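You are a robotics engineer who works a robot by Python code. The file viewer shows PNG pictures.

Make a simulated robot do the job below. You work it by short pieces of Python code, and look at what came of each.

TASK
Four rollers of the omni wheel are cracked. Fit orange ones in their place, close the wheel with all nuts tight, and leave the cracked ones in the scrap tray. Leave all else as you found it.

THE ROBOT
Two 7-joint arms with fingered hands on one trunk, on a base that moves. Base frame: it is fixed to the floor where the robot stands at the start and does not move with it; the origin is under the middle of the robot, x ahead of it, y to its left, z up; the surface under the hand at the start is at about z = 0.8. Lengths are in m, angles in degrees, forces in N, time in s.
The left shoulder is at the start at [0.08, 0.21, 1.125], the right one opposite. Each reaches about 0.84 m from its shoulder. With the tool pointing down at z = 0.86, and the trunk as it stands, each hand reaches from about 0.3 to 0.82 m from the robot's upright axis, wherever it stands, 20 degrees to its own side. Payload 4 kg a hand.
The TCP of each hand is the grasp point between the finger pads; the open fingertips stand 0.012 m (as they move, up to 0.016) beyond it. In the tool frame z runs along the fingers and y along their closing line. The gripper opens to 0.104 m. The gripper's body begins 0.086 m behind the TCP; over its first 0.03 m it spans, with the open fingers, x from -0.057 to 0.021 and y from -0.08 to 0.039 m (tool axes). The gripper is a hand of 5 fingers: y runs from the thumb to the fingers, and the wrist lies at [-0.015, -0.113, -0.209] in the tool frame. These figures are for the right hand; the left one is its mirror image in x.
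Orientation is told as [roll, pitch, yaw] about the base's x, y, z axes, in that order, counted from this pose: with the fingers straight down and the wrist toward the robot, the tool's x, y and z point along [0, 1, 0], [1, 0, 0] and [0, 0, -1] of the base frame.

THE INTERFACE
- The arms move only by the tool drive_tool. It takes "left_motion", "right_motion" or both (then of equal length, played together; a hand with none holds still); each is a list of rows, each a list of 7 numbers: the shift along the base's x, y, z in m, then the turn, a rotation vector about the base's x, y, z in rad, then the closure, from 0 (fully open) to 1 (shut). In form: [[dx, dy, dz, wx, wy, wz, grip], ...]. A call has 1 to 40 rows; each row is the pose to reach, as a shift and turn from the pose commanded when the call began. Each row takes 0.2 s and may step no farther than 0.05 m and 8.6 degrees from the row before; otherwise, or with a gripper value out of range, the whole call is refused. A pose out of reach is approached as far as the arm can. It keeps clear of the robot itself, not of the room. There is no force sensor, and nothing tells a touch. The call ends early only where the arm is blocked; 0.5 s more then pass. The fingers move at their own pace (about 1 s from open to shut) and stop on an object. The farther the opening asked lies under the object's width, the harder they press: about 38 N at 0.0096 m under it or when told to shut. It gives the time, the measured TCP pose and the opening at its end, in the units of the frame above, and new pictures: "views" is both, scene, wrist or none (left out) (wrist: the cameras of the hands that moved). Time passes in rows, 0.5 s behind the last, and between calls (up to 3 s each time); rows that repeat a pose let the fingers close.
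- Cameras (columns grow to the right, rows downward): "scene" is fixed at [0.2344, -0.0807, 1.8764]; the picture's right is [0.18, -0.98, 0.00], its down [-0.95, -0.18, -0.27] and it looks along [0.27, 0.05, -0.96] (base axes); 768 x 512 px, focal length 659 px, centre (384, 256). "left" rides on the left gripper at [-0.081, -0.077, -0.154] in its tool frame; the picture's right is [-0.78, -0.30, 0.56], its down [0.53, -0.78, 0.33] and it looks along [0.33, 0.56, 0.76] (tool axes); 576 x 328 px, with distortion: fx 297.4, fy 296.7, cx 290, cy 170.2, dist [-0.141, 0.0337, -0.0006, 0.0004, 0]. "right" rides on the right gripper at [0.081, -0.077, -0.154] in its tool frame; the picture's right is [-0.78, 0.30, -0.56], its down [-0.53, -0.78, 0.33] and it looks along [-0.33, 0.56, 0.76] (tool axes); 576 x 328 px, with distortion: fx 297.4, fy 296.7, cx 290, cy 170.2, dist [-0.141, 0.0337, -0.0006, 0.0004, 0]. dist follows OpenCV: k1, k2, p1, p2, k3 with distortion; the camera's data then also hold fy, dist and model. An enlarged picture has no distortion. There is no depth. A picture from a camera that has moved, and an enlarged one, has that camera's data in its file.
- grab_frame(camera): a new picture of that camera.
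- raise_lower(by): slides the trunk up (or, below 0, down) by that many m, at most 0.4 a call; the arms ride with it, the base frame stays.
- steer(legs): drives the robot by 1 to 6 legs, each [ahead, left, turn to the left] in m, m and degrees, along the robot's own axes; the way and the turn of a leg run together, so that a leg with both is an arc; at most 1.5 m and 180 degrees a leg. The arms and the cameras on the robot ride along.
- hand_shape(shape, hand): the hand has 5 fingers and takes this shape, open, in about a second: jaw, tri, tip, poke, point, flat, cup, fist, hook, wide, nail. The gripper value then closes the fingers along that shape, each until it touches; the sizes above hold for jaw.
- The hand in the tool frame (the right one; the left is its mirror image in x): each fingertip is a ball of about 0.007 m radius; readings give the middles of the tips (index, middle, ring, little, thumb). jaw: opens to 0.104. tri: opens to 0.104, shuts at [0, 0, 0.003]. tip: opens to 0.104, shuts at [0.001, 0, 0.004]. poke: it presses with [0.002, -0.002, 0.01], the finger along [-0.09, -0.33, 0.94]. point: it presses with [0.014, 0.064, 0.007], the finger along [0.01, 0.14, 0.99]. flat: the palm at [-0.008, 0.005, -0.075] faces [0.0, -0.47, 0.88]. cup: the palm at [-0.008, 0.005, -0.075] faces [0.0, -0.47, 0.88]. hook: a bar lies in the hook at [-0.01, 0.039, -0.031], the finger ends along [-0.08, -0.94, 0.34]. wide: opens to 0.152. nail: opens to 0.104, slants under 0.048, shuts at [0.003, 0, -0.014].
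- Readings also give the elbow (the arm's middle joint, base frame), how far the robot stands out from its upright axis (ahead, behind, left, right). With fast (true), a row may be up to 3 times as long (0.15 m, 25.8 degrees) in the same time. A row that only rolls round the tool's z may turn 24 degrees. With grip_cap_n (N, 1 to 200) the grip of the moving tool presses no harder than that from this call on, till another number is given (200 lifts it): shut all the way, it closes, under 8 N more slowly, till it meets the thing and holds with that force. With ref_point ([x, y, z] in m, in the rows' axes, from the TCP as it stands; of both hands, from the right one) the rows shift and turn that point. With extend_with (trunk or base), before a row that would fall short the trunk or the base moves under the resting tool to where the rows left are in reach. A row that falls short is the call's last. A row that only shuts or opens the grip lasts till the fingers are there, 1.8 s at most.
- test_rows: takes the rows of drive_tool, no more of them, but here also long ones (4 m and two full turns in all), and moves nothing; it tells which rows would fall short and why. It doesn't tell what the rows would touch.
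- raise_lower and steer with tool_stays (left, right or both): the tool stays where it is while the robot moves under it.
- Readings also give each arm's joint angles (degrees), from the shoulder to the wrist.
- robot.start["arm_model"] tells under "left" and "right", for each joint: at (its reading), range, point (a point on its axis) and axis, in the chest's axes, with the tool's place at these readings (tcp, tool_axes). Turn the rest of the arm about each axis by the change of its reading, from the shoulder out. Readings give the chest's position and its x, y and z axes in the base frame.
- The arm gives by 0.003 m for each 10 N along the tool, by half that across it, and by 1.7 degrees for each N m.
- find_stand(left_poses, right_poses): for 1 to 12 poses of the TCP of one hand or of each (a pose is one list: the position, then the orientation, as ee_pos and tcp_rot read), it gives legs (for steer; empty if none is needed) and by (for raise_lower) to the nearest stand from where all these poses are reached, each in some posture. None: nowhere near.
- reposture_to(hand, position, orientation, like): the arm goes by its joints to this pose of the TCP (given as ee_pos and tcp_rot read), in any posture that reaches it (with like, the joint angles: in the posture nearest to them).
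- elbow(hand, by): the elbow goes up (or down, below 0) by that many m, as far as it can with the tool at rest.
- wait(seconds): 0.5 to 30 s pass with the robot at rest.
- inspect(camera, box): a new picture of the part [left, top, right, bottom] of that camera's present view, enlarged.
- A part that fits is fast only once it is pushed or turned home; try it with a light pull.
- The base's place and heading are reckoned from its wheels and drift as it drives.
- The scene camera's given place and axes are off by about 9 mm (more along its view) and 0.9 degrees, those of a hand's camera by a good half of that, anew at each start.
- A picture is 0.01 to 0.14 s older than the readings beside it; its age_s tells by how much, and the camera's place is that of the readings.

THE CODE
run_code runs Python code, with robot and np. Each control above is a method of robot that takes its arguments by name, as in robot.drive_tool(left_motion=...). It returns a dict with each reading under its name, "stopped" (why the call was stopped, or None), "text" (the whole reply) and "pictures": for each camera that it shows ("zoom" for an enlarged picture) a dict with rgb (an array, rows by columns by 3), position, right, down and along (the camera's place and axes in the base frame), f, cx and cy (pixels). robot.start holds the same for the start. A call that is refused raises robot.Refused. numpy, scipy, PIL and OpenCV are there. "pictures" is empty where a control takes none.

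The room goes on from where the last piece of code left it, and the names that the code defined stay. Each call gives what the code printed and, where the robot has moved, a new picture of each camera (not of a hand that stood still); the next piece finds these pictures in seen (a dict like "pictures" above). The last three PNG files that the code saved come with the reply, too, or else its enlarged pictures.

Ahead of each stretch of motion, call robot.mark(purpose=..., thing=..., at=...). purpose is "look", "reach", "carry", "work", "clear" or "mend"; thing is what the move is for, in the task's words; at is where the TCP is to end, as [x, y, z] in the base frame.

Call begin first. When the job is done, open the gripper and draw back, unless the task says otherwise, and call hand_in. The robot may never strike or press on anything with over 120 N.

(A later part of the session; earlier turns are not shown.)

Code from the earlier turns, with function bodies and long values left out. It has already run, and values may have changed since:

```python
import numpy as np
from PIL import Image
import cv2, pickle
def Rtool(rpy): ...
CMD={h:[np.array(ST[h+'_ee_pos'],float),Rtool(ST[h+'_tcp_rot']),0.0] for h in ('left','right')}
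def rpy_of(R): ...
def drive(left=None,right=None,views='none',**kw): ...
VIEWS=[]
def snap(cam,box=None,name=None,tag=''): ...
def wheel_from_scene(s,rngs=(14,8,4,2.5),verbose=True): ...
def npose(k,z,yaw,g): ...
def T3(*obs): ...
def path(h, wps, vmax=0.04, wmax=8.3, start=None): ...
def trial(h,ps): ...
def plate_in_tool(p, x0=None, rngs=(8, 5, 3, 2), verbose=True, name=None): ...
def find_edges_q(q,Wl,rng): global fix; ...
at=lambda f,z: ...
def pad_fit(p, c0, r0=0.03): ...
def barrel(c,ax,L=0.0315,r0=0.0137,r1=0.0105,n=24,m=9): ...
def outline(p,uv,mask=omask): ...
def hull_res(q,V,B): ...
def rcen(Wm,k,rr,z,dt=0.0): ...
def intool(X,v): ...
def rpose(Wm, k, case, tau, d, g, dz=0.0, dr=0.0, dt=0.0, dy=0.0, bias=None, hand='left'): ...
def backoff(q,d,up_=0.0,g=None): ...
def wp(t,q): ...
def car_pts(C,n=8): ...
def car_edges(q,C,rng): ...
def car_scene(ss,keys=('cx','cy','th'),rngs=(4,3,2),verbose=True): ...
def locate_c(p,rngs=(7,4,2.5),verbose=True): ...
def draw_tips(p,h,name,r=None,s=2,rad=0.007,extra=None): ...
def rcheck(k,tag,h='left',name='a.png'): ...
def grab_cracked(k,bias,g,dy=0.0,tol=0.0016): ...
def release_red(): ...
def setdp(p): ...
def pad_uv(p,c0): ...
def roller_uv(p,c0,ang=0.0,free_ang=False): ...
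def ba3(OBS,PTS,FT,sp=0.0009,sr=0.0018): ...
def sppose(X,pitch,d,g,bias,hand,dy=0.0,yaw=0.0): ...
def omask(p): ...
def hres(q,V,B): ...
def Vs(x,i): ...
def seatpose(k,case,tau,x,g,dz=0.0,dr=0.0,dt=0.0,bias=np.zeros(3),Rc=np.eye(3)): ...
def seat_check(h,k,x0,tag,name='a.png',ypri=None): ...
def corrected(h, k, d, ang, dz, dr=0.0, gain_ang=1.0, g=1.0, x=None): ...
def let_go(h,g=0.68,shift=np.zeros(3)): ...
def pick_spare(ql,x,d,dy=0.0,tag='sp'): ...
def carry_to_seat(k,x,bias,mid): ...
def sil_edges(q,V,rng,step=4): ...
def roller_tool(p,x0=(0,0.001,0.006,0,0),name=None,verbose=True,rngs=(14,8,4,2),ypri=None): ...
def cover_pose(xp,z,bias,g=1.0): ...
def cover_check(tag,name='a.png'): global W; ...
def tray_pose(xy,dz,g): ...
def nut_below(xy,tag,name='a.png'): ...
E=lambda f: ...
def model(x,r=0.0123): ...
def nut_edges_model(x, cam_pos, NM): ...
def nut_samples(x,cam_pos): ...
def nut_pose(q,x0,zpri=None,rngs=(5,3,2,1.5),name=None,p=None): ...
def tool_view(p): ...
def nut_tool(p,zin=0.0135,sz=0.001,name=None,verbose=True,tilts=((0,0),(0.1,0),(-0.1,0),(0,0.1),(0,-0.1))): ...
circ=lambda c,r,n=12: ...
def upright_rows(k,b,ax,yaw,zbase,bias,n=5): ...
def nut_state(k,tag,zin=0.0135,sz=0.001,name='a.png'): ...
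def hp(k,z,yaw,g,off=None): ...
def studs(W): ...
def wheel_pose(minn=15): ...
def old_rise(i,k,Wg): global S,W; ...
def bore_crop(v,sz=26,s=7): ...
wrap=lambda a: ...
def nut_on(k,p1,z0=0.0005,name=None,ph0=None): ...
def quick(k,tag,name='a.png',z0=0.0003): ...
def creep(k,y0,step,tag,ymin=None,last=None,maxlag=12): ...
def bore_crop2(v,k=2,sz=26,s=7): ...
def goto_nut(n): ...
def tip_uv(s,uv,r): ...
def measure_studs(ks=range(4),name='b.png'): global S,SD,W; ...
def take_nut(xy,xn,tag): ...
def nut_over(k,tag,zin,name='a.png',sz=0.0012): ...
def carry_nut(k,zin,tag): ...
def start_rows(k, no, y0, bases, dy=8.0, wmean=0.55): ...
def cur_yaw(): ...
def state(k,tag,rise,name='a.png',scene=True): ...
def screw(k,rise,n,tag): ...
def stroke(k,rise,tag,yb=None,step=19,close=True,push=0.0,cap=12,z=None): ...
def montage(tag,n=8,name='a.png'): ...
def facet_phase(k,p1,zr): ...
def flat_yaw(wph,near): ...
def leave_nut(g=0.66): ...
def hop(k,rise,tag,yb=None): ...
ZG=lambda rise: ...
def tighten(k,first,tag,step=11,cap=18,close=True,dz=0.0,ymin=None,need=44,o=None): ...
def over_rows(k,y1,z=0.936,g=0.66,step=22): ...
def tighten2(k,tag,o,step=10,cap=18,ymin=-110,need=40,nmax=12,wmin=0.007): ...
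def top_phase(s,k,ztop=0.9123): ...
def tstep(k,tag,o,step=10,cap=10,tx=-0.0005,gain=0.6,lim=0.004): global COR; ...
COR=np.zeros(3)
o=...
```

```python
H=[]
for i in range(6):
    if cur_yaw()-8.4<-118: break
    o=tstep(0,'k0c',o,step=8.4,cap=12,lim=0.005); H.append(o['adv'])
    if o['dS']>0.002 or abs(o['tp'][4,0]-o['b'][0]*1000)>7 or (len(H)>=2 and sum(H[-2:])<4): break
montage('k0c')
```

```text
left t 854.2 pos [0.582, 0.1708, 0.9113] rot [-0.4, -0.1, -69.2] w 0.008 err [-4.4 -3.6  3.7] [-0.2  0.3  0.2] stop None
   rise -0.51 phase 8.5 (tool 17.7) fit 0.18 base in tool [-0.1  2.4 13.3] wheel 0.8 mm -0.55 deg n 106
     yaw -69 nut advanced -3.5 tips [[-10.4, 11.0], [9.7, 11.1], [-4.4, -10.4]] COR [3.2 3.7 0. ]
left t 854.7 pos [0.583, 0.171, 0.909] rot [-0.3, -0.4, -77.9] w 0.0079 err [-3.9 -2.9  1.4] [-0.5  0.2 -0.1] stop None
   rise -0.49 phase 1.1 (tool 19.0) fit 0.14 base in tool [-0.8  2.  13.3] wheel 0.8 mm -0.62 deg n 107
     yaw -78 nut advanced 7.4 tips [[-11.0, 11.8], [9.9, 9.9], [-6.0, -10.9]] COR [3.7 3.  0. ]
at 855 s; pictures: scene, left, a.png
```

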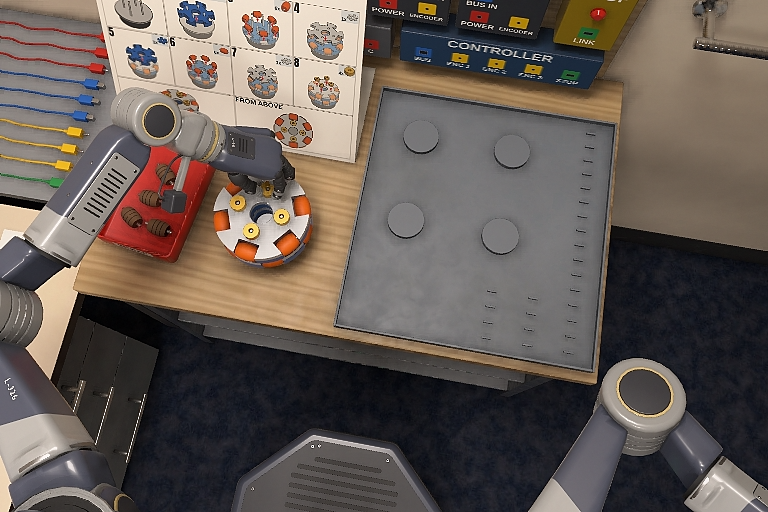

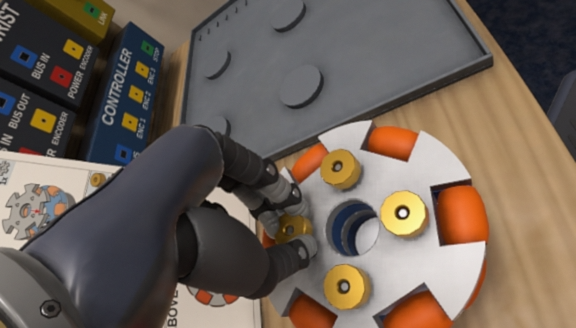

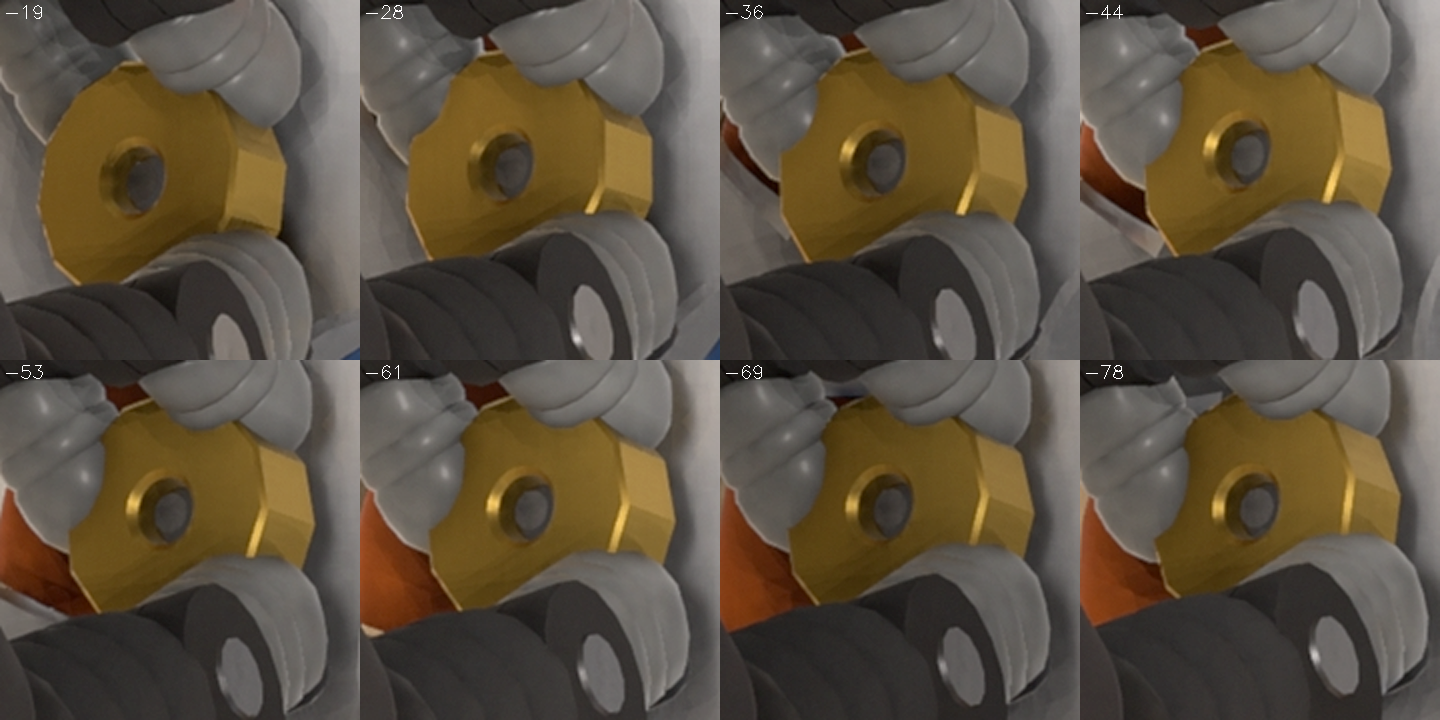

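```python
o=tstep(0,'k0c',o,step=8.4,cap=12,lim=0.005,tx=-0.0015)
montage('k0c',n=4)
```

```text
left t 855.5 pos [0.5844, 0.1719, 0.9103] rot [-0.4, 0.0, -86.1] w 0.0081 err [-3.1 -1.6  2.7] [-0.   0.4  0.1] stop None
   rise -0.42 phase 13.6 (tool 9.7) fit 0.18 base in tool [-1.8  3.9 13.5] wheel 0.8 mm -0.67 deg n 109
     yaw -86 nut advanced 17.5 tips [[-12.4, 12.8], [10.0, 8.5], [-3.7, -11.2]] COR [4.3 2.5 0. ]
at 855 s; pictures: scene, left, a.png
```

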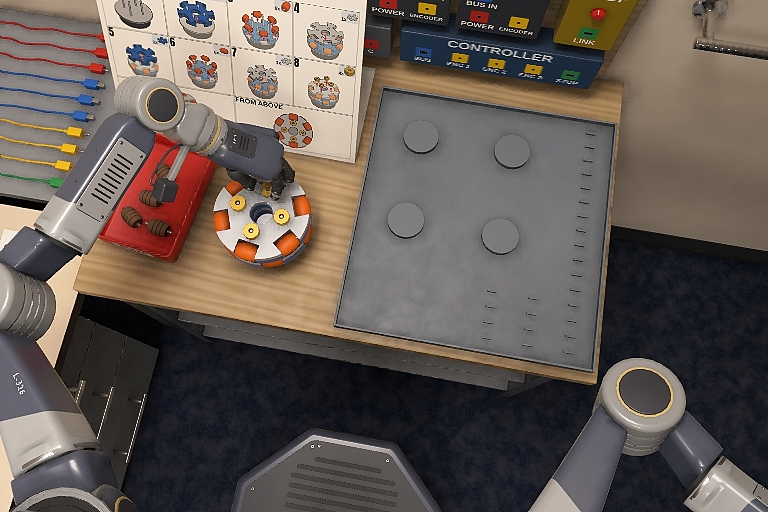

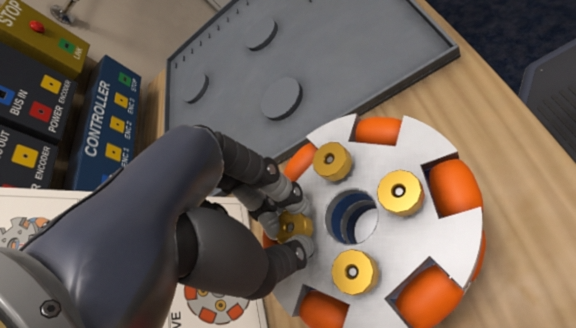

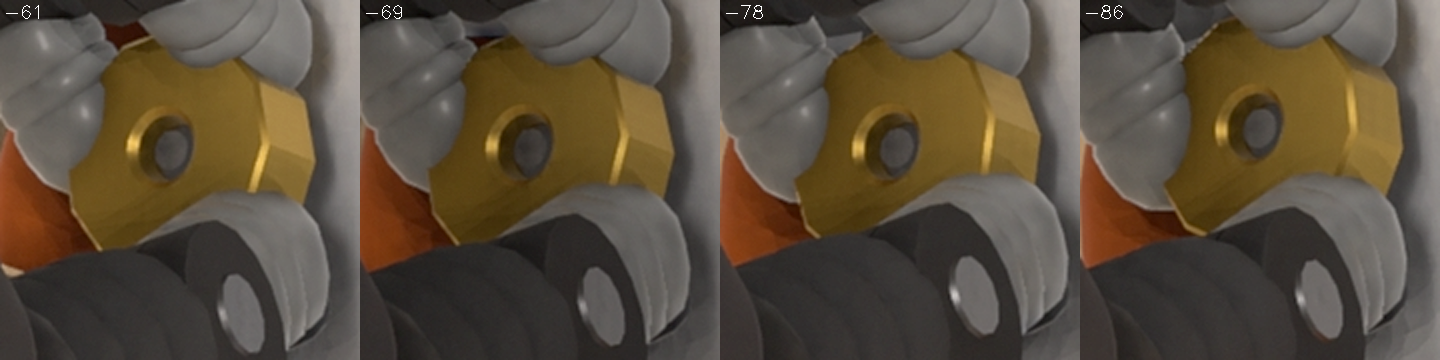

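```python
H=[]
for i in range(4):
    if cur_yaw()-8.4<-120: break
    o=tstep(0,'k0c',o,step=8.4,cap=12,lim=0.005,tx=-0.0015); H.append(o['adv'])
    if o['dS']>0.002 or abs(o['tp'][4,0]-o['b'][0]*1000)>7: break
montage('k0c')
```

```text
left t 856.2 pos [0.5886, 0.1717, 0.9099] rot [-0.1, -0.3, -94.5] w 0.0053 err [ 1.  -0.2  2.3] [-0.3  0.1  0.1] stop None
   rise -0.13 phase 21.0 (tool 25.5) fit 0.16 base in tool [-5.3  2.8 13.6] wheel 0.7 mm -0.62 deg n 111
     yaw -95 nut advanced -7.4 tips [[-11.5, 14.5], [8.9, 5.4], [4.9, -8.1]] COR [4.2 0.7 0. ]
at 856 s; pictures: scene, left, a.png
```

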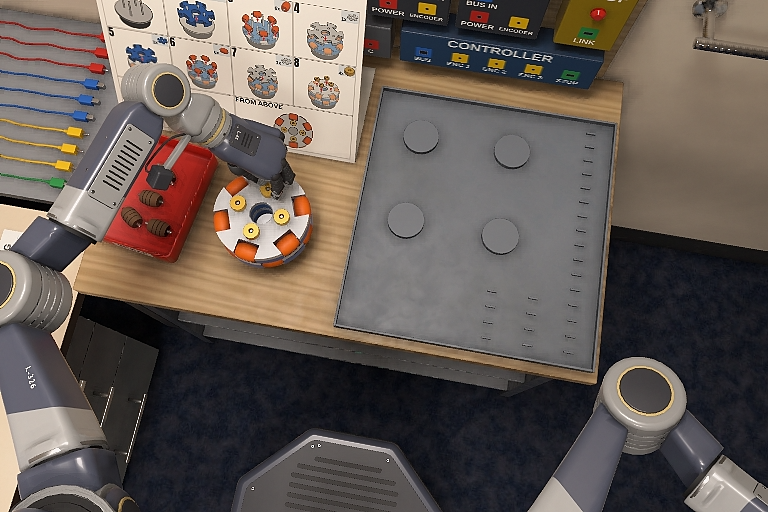

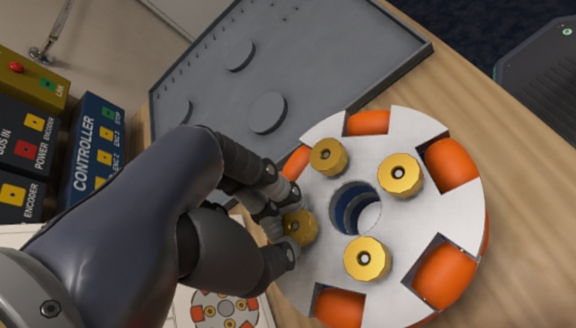

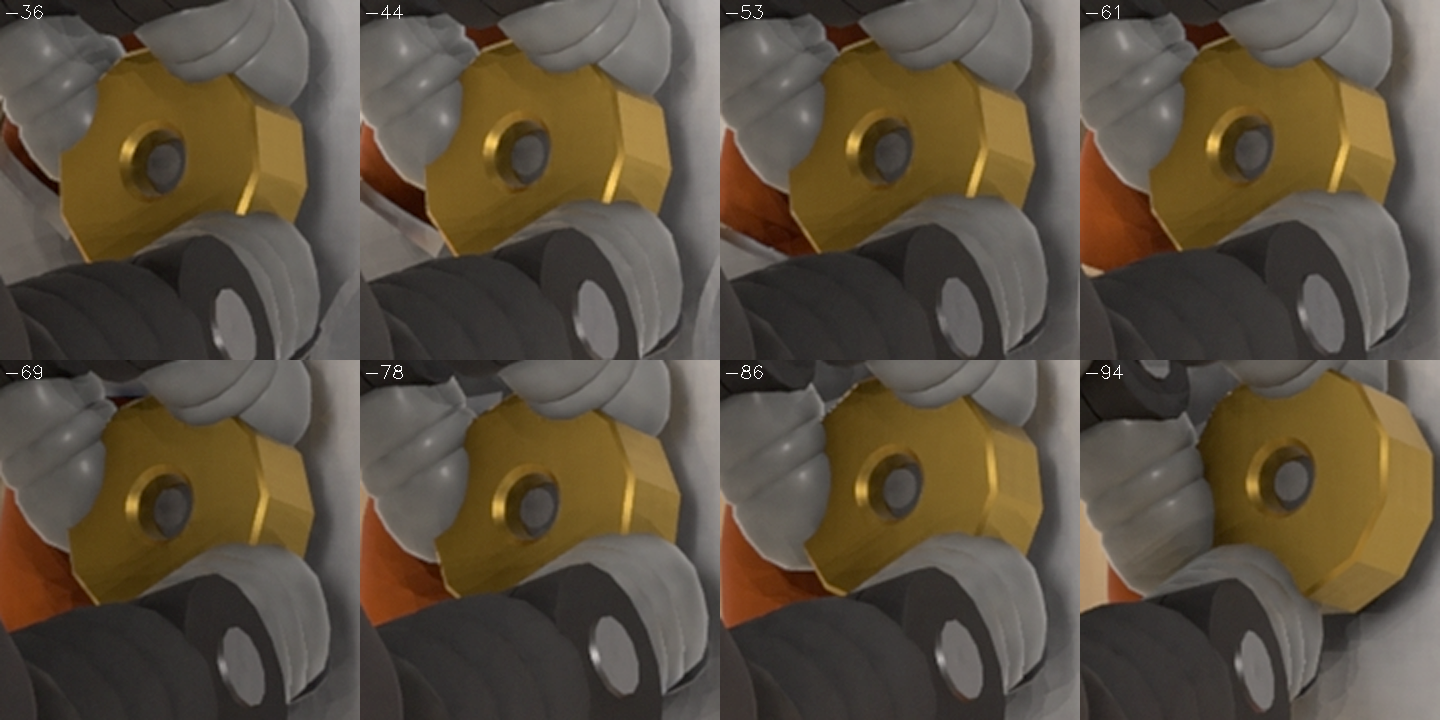

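```python
c=CMD['left']; robot.mark(purpose='clear',thing='far nut, tight on its stud',at=[float(v) for v in c[0]+[0,0,0.028]])
e=npose(0,c[0][2],cur_yaw(),0.66)
r=drive(left=[[c[0],c[1],0.66]],grip_cap_n=10)
o=state(0,'k0d',0.0,name='b.png')
ids=[101,833,VIEWS[-2]['id'],801,693,764]
def bores(ids,name='a.png'):
    ims=[]
    for i in ids:
        v=VIEWS[i]; im=bore_crop(v); g=im.astype(np.float32); c_=g[90:280,90:290]; lo,hi=np.percentile(c_,1),np.percentile(c_,97); im=np.clip((g-lo)/(hi-lo)*235,0,255).astype(np.uint8)
        cv2.putText(im,'%d yaw %d'%(i,rpy_of(v['Rt'])[2]),(4,350),0,0.6,(255,255,255),1); ims.append(im)
    while len(ims)%3: ims.append(ims[0]*0)
    Image.fromarray(np.vstack([np.hstack(ims[i:i+3]) for i in range(0,len(ims),3)])).save(name)
bores(ids)
```

```text
left t 857.5 pos [0.5848, 0.1711, 0.9079] rot [-0.3, -0.2, -94.8] w 0.0358 err [-2.8 -0.8  0.3] [-0.2  0.3 -0.2] stop None
   rise 0.28 phase 16.8 (tool 21.6) fit 0.13 base in tool [-1.7  2.1 11.1] wheel 0.7 mm -0.64 deg n 99
at 858 s; pictures: scene, left, b.png, a.png
```

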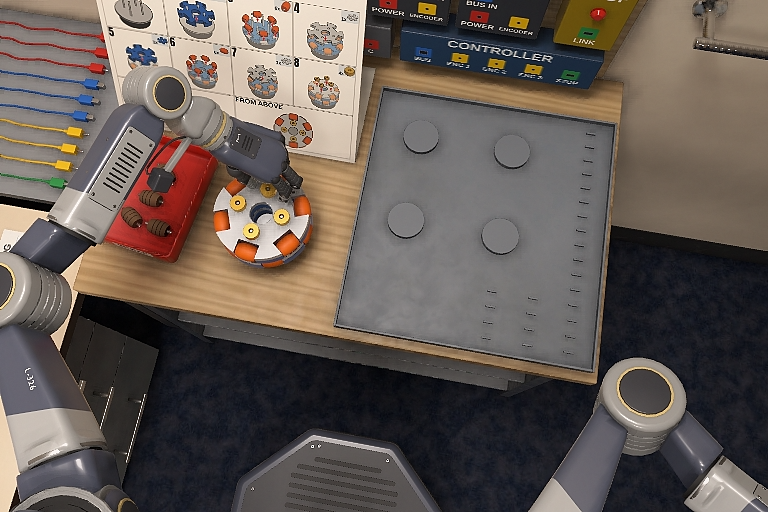

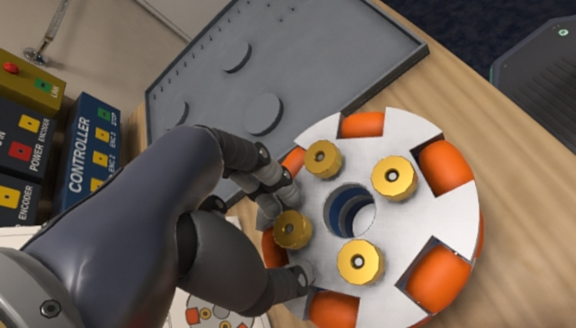

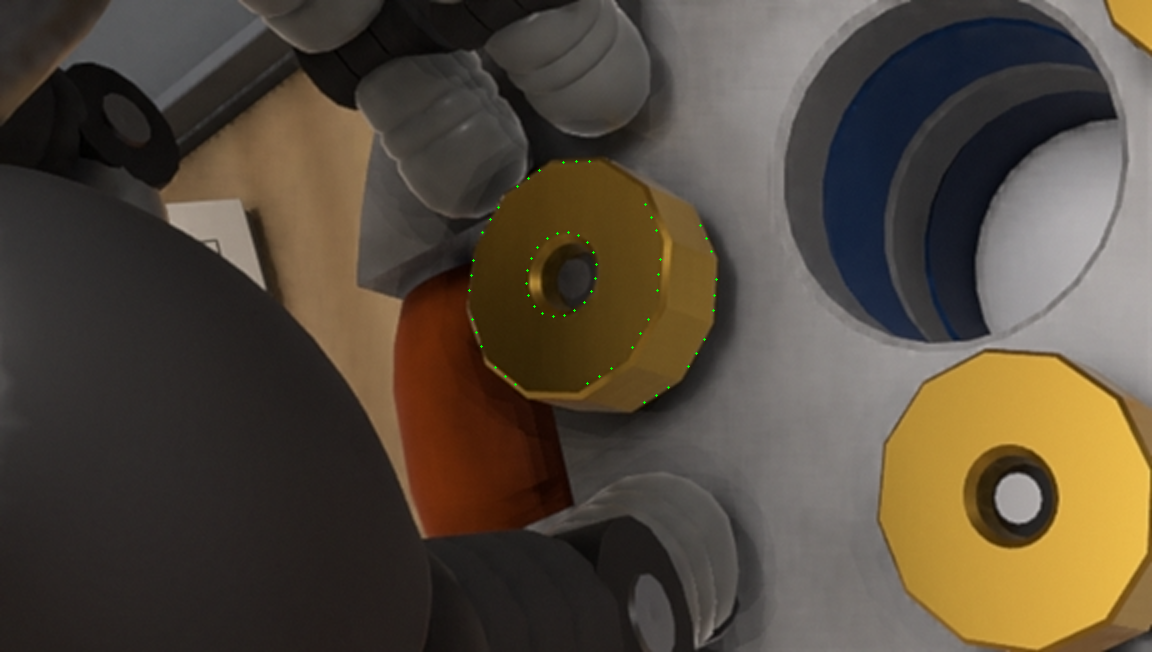

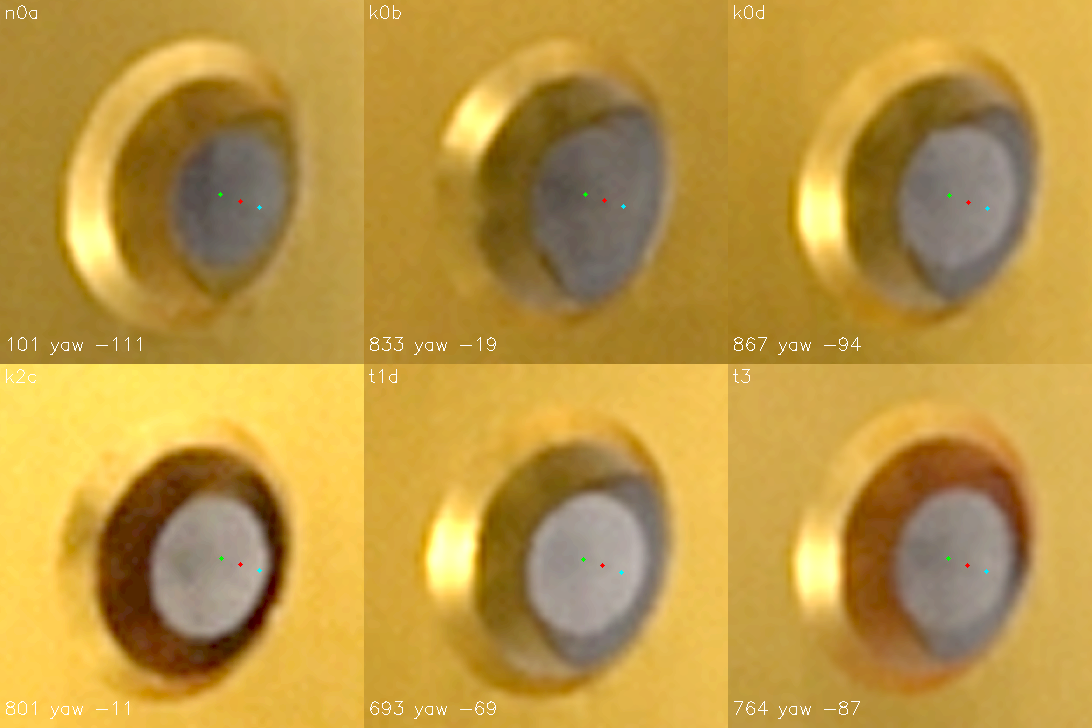

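```python
c=CMD['left']; p0=c[0]; y=cur_yaw(); end=np.array([0.40,0.33,1.05])
ps=path('left',[(0.2,p0+[0,0,0.03],(0,0,y),0.66),(0.4,p0+[-0.02,0.015,0.075],(0,0,y+6),0.45),(1.0,end,(0,0,-55),0.0)])
cr=CMD['right']; pr=[[cr[0],cr[1],cr[2]*(1-(i+1)/len(ps))] for i in range(len(ps))]
if trial('left',ps):
    robot.mark(purpose='clear',thing='closed omni wheel',at=[float(v) for v in end])
    r=drive(left=ps,right=pr)
s=snap('scene',[200,155,328,270],tag='w',name='a.png'); Wn=wheel_from_scene(s,(6,3,2))
s2=snap('scene',[80,120,250,275],tag='tray',name='b.png')
```

```text
14 every row is in reach
left t 861.5 pos [0.3986, 0.3279, 1.0511] rot [-0.2, 0.0, -55.2] w 0.1011 err [-1.4 -2.1  1.1] [-0.1  0.2 -0.2] stop None
right t 861.5 pos [0.2179, -0.7212, 0.9792] rot [0.1, -10.1, -72.0] w 0.1024 err [-2.1 -1.2 -0.8] [-0.1 -0.1  0. ] stop None
wheel n 139 med 0.1 0.5467 0.1733 -8.36
at 862 s; pictures: scene, right, left, a.png, b.png
```

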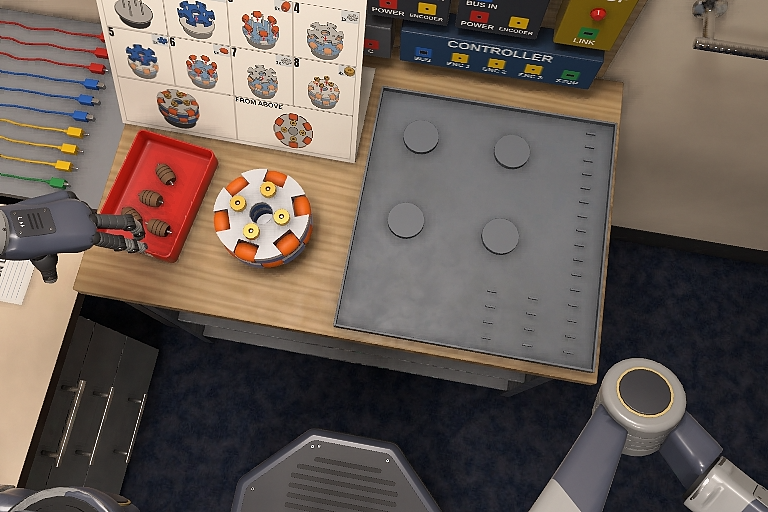

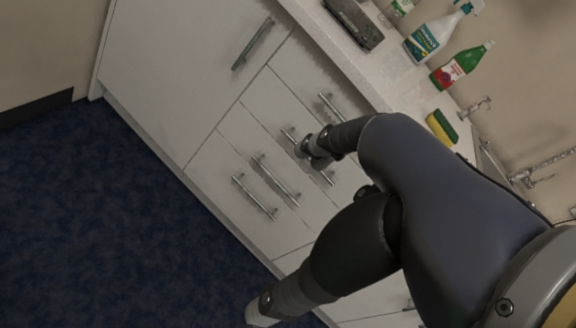

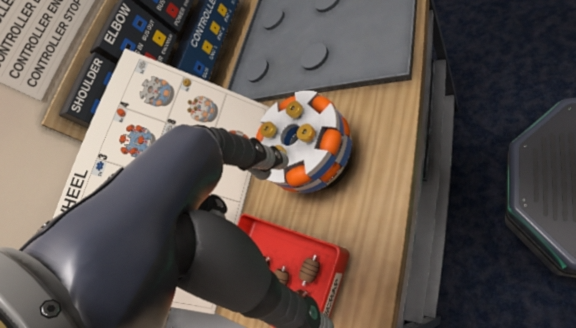

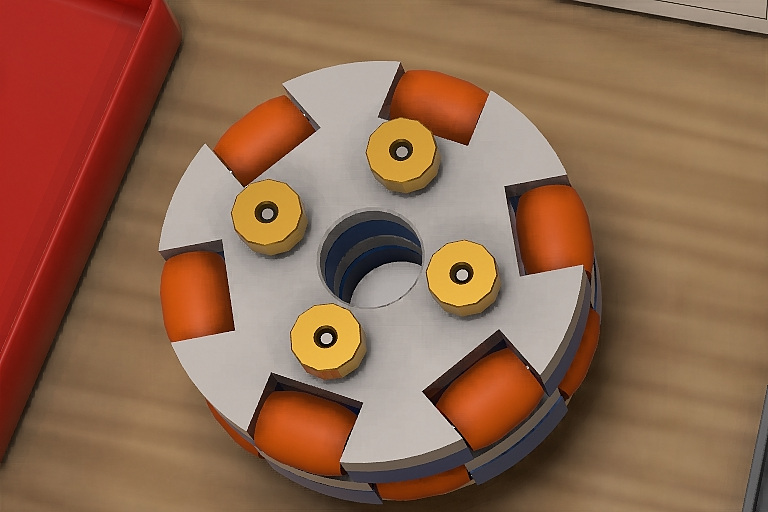

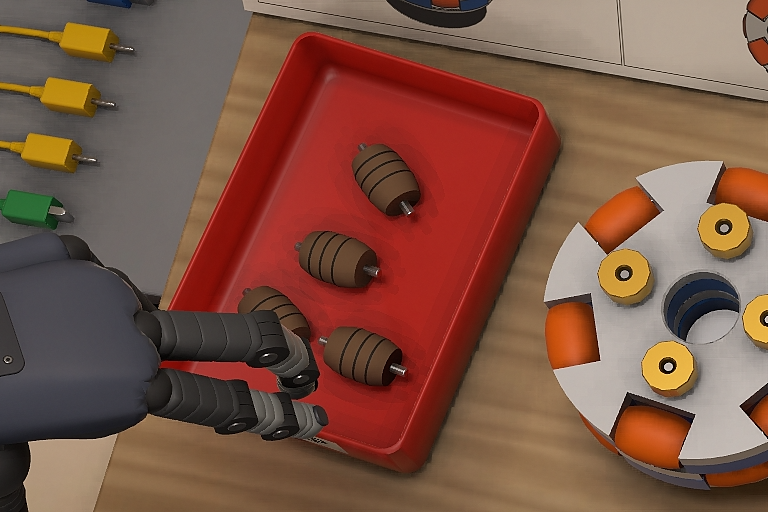

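```python
s0=robot.start['pictures']['scene']['rgb']; s1=snap('scene')['rgb']
Image.fromarray(np.vstack([s0,s1])).save('a.png')
p=snap('left',[245,85,365,200],name='b.png',tag='end')
Image.fromarray(cv2.resize(p['rgb'],None,fx=2,fy=2,interpolation=cv2.INTER_CUBIC)).save('b.png')
print(np.hypot(Wn['cx']-0.5648,Wn['cy']-0.1874),np.degrees(Wn['th'])+1.2)
```

```text
0.02300329144019655 -7.160776035657643
at 862 s; pictures: a.png, b.png
```

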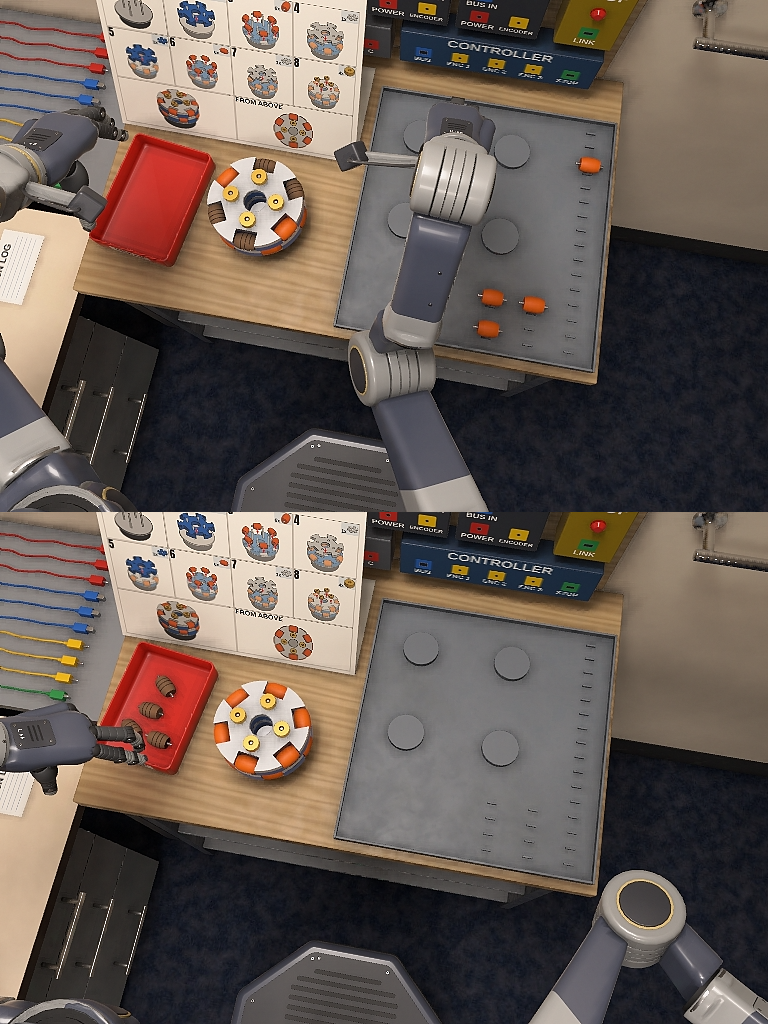

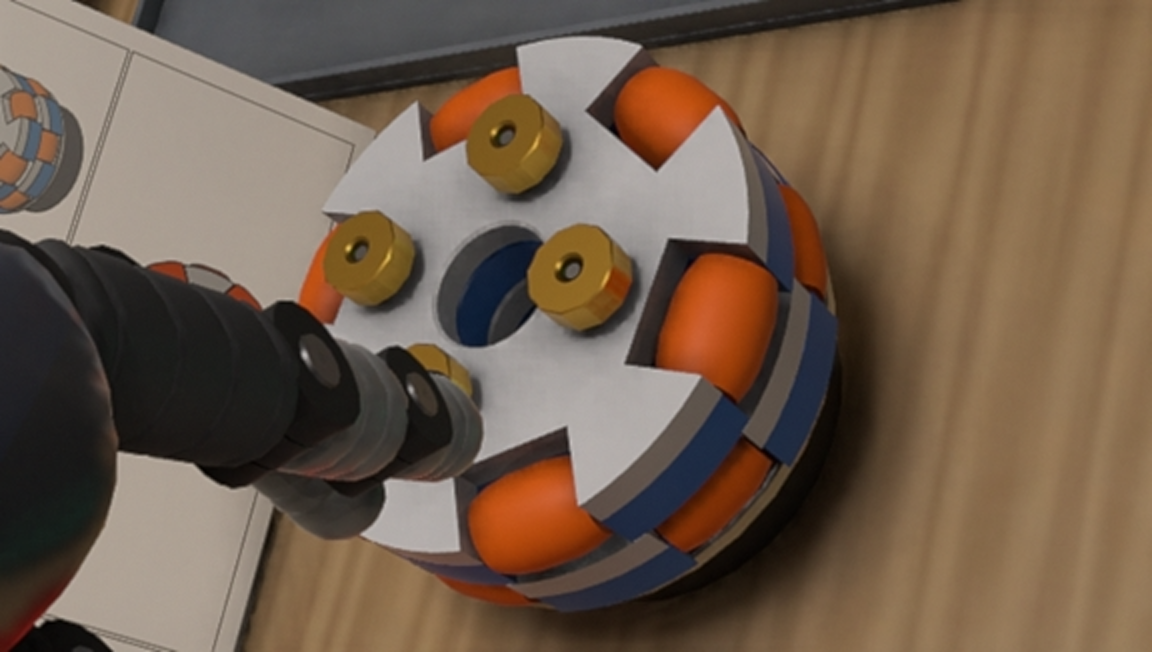

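```python
g0=cv2.cvtColor(s0,cv2.COLOR_RGB2GRAY).astype(np.float32); g1=cv2.cvtColor(s1,cv2.COLOR_RGB2GRAY).astype(np.float32)
def shift(b):
    x0,y0,x1,y1=b; t=g0[y0:y1,x0:x1]; m=8; ya=max(0,y0-m); R=cv2.matchTemplate(g1[ya:y1+m,x0-m:x1+m],t,cv2.TM_CCOEFF_NORMED); j=np.unravel_index(R.argmax(),R.shape); return j[1]-m,j[0]+ya-y0,round(float(R.max()),2)
for n,b in dict(board_r=(270,108,320,152),board_l=(150,84,205,124),board_top=(235,10,345,60),board_corner=(335,115,372,140),ctrl=(440,30,600,85),tray=(560,320,610,385),leads=(20,20,105,100),scrap=(135,125,220,160)).items(): print(n,shift(b))
Image.fromarray(np.vstack([cv2.resize(a[0:190,90:400],None,fx=3,fy=3,interpolation=cv2.INTER_CUBIC) for a in (s0,s1)])).save('a.png')
```

```text
board_r (np.int64(0), np.int64(0), 1.0)
board_l (np.int64(0), np.int64(0), 1.0)
board_top (np.int64(0), np.int64(0), 1.0)
board_corner (np.int64(0), np.int64(0), 1.0)
ctrl (np.int64(0), np.int64(0), 1.0)
tray (np.int64(0), np.int64(0), 0.86)
leads (np.int64(0), np.int64(0), 1.0)
scrap (np.int64(1), np.int64(0), 0.84)
at 862 s; pictures: a.png
```

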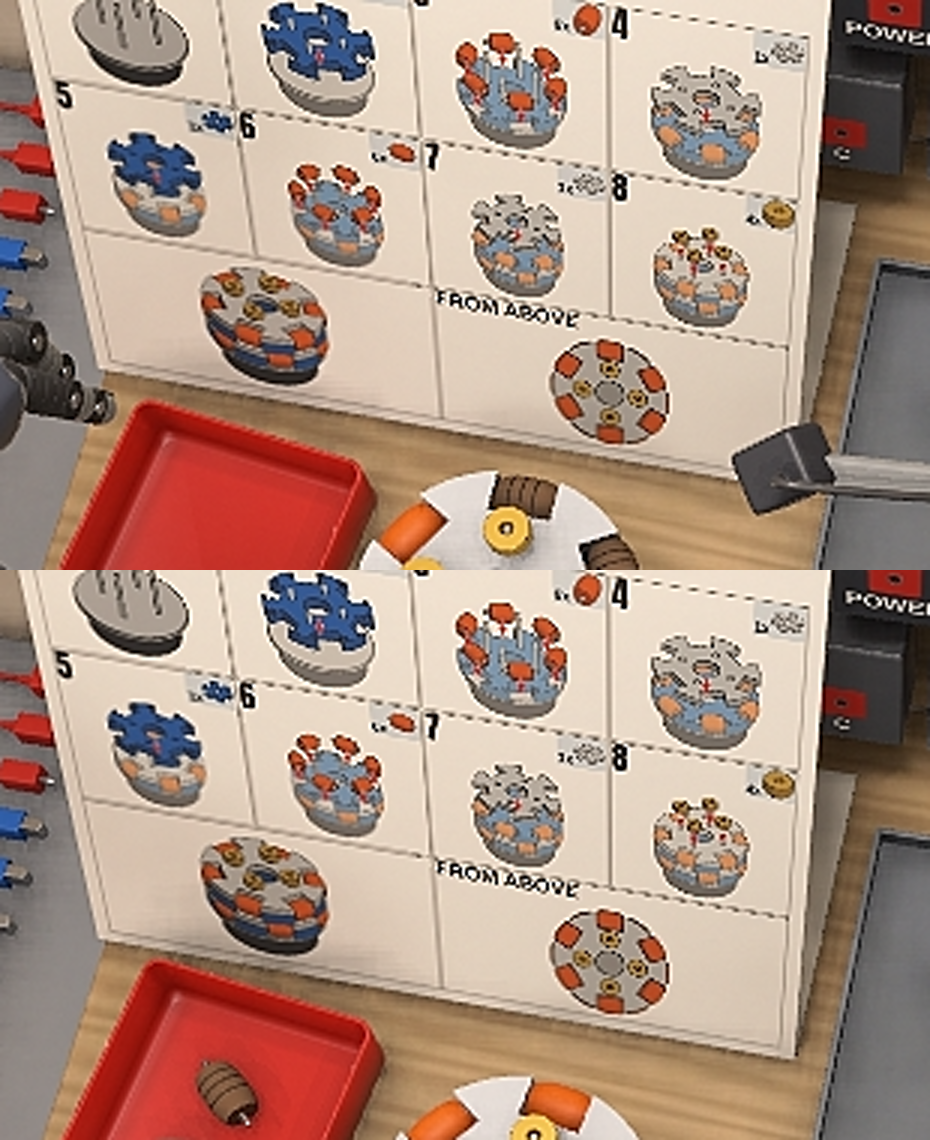

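Request:
hand_in()

```text
Handed in.
```

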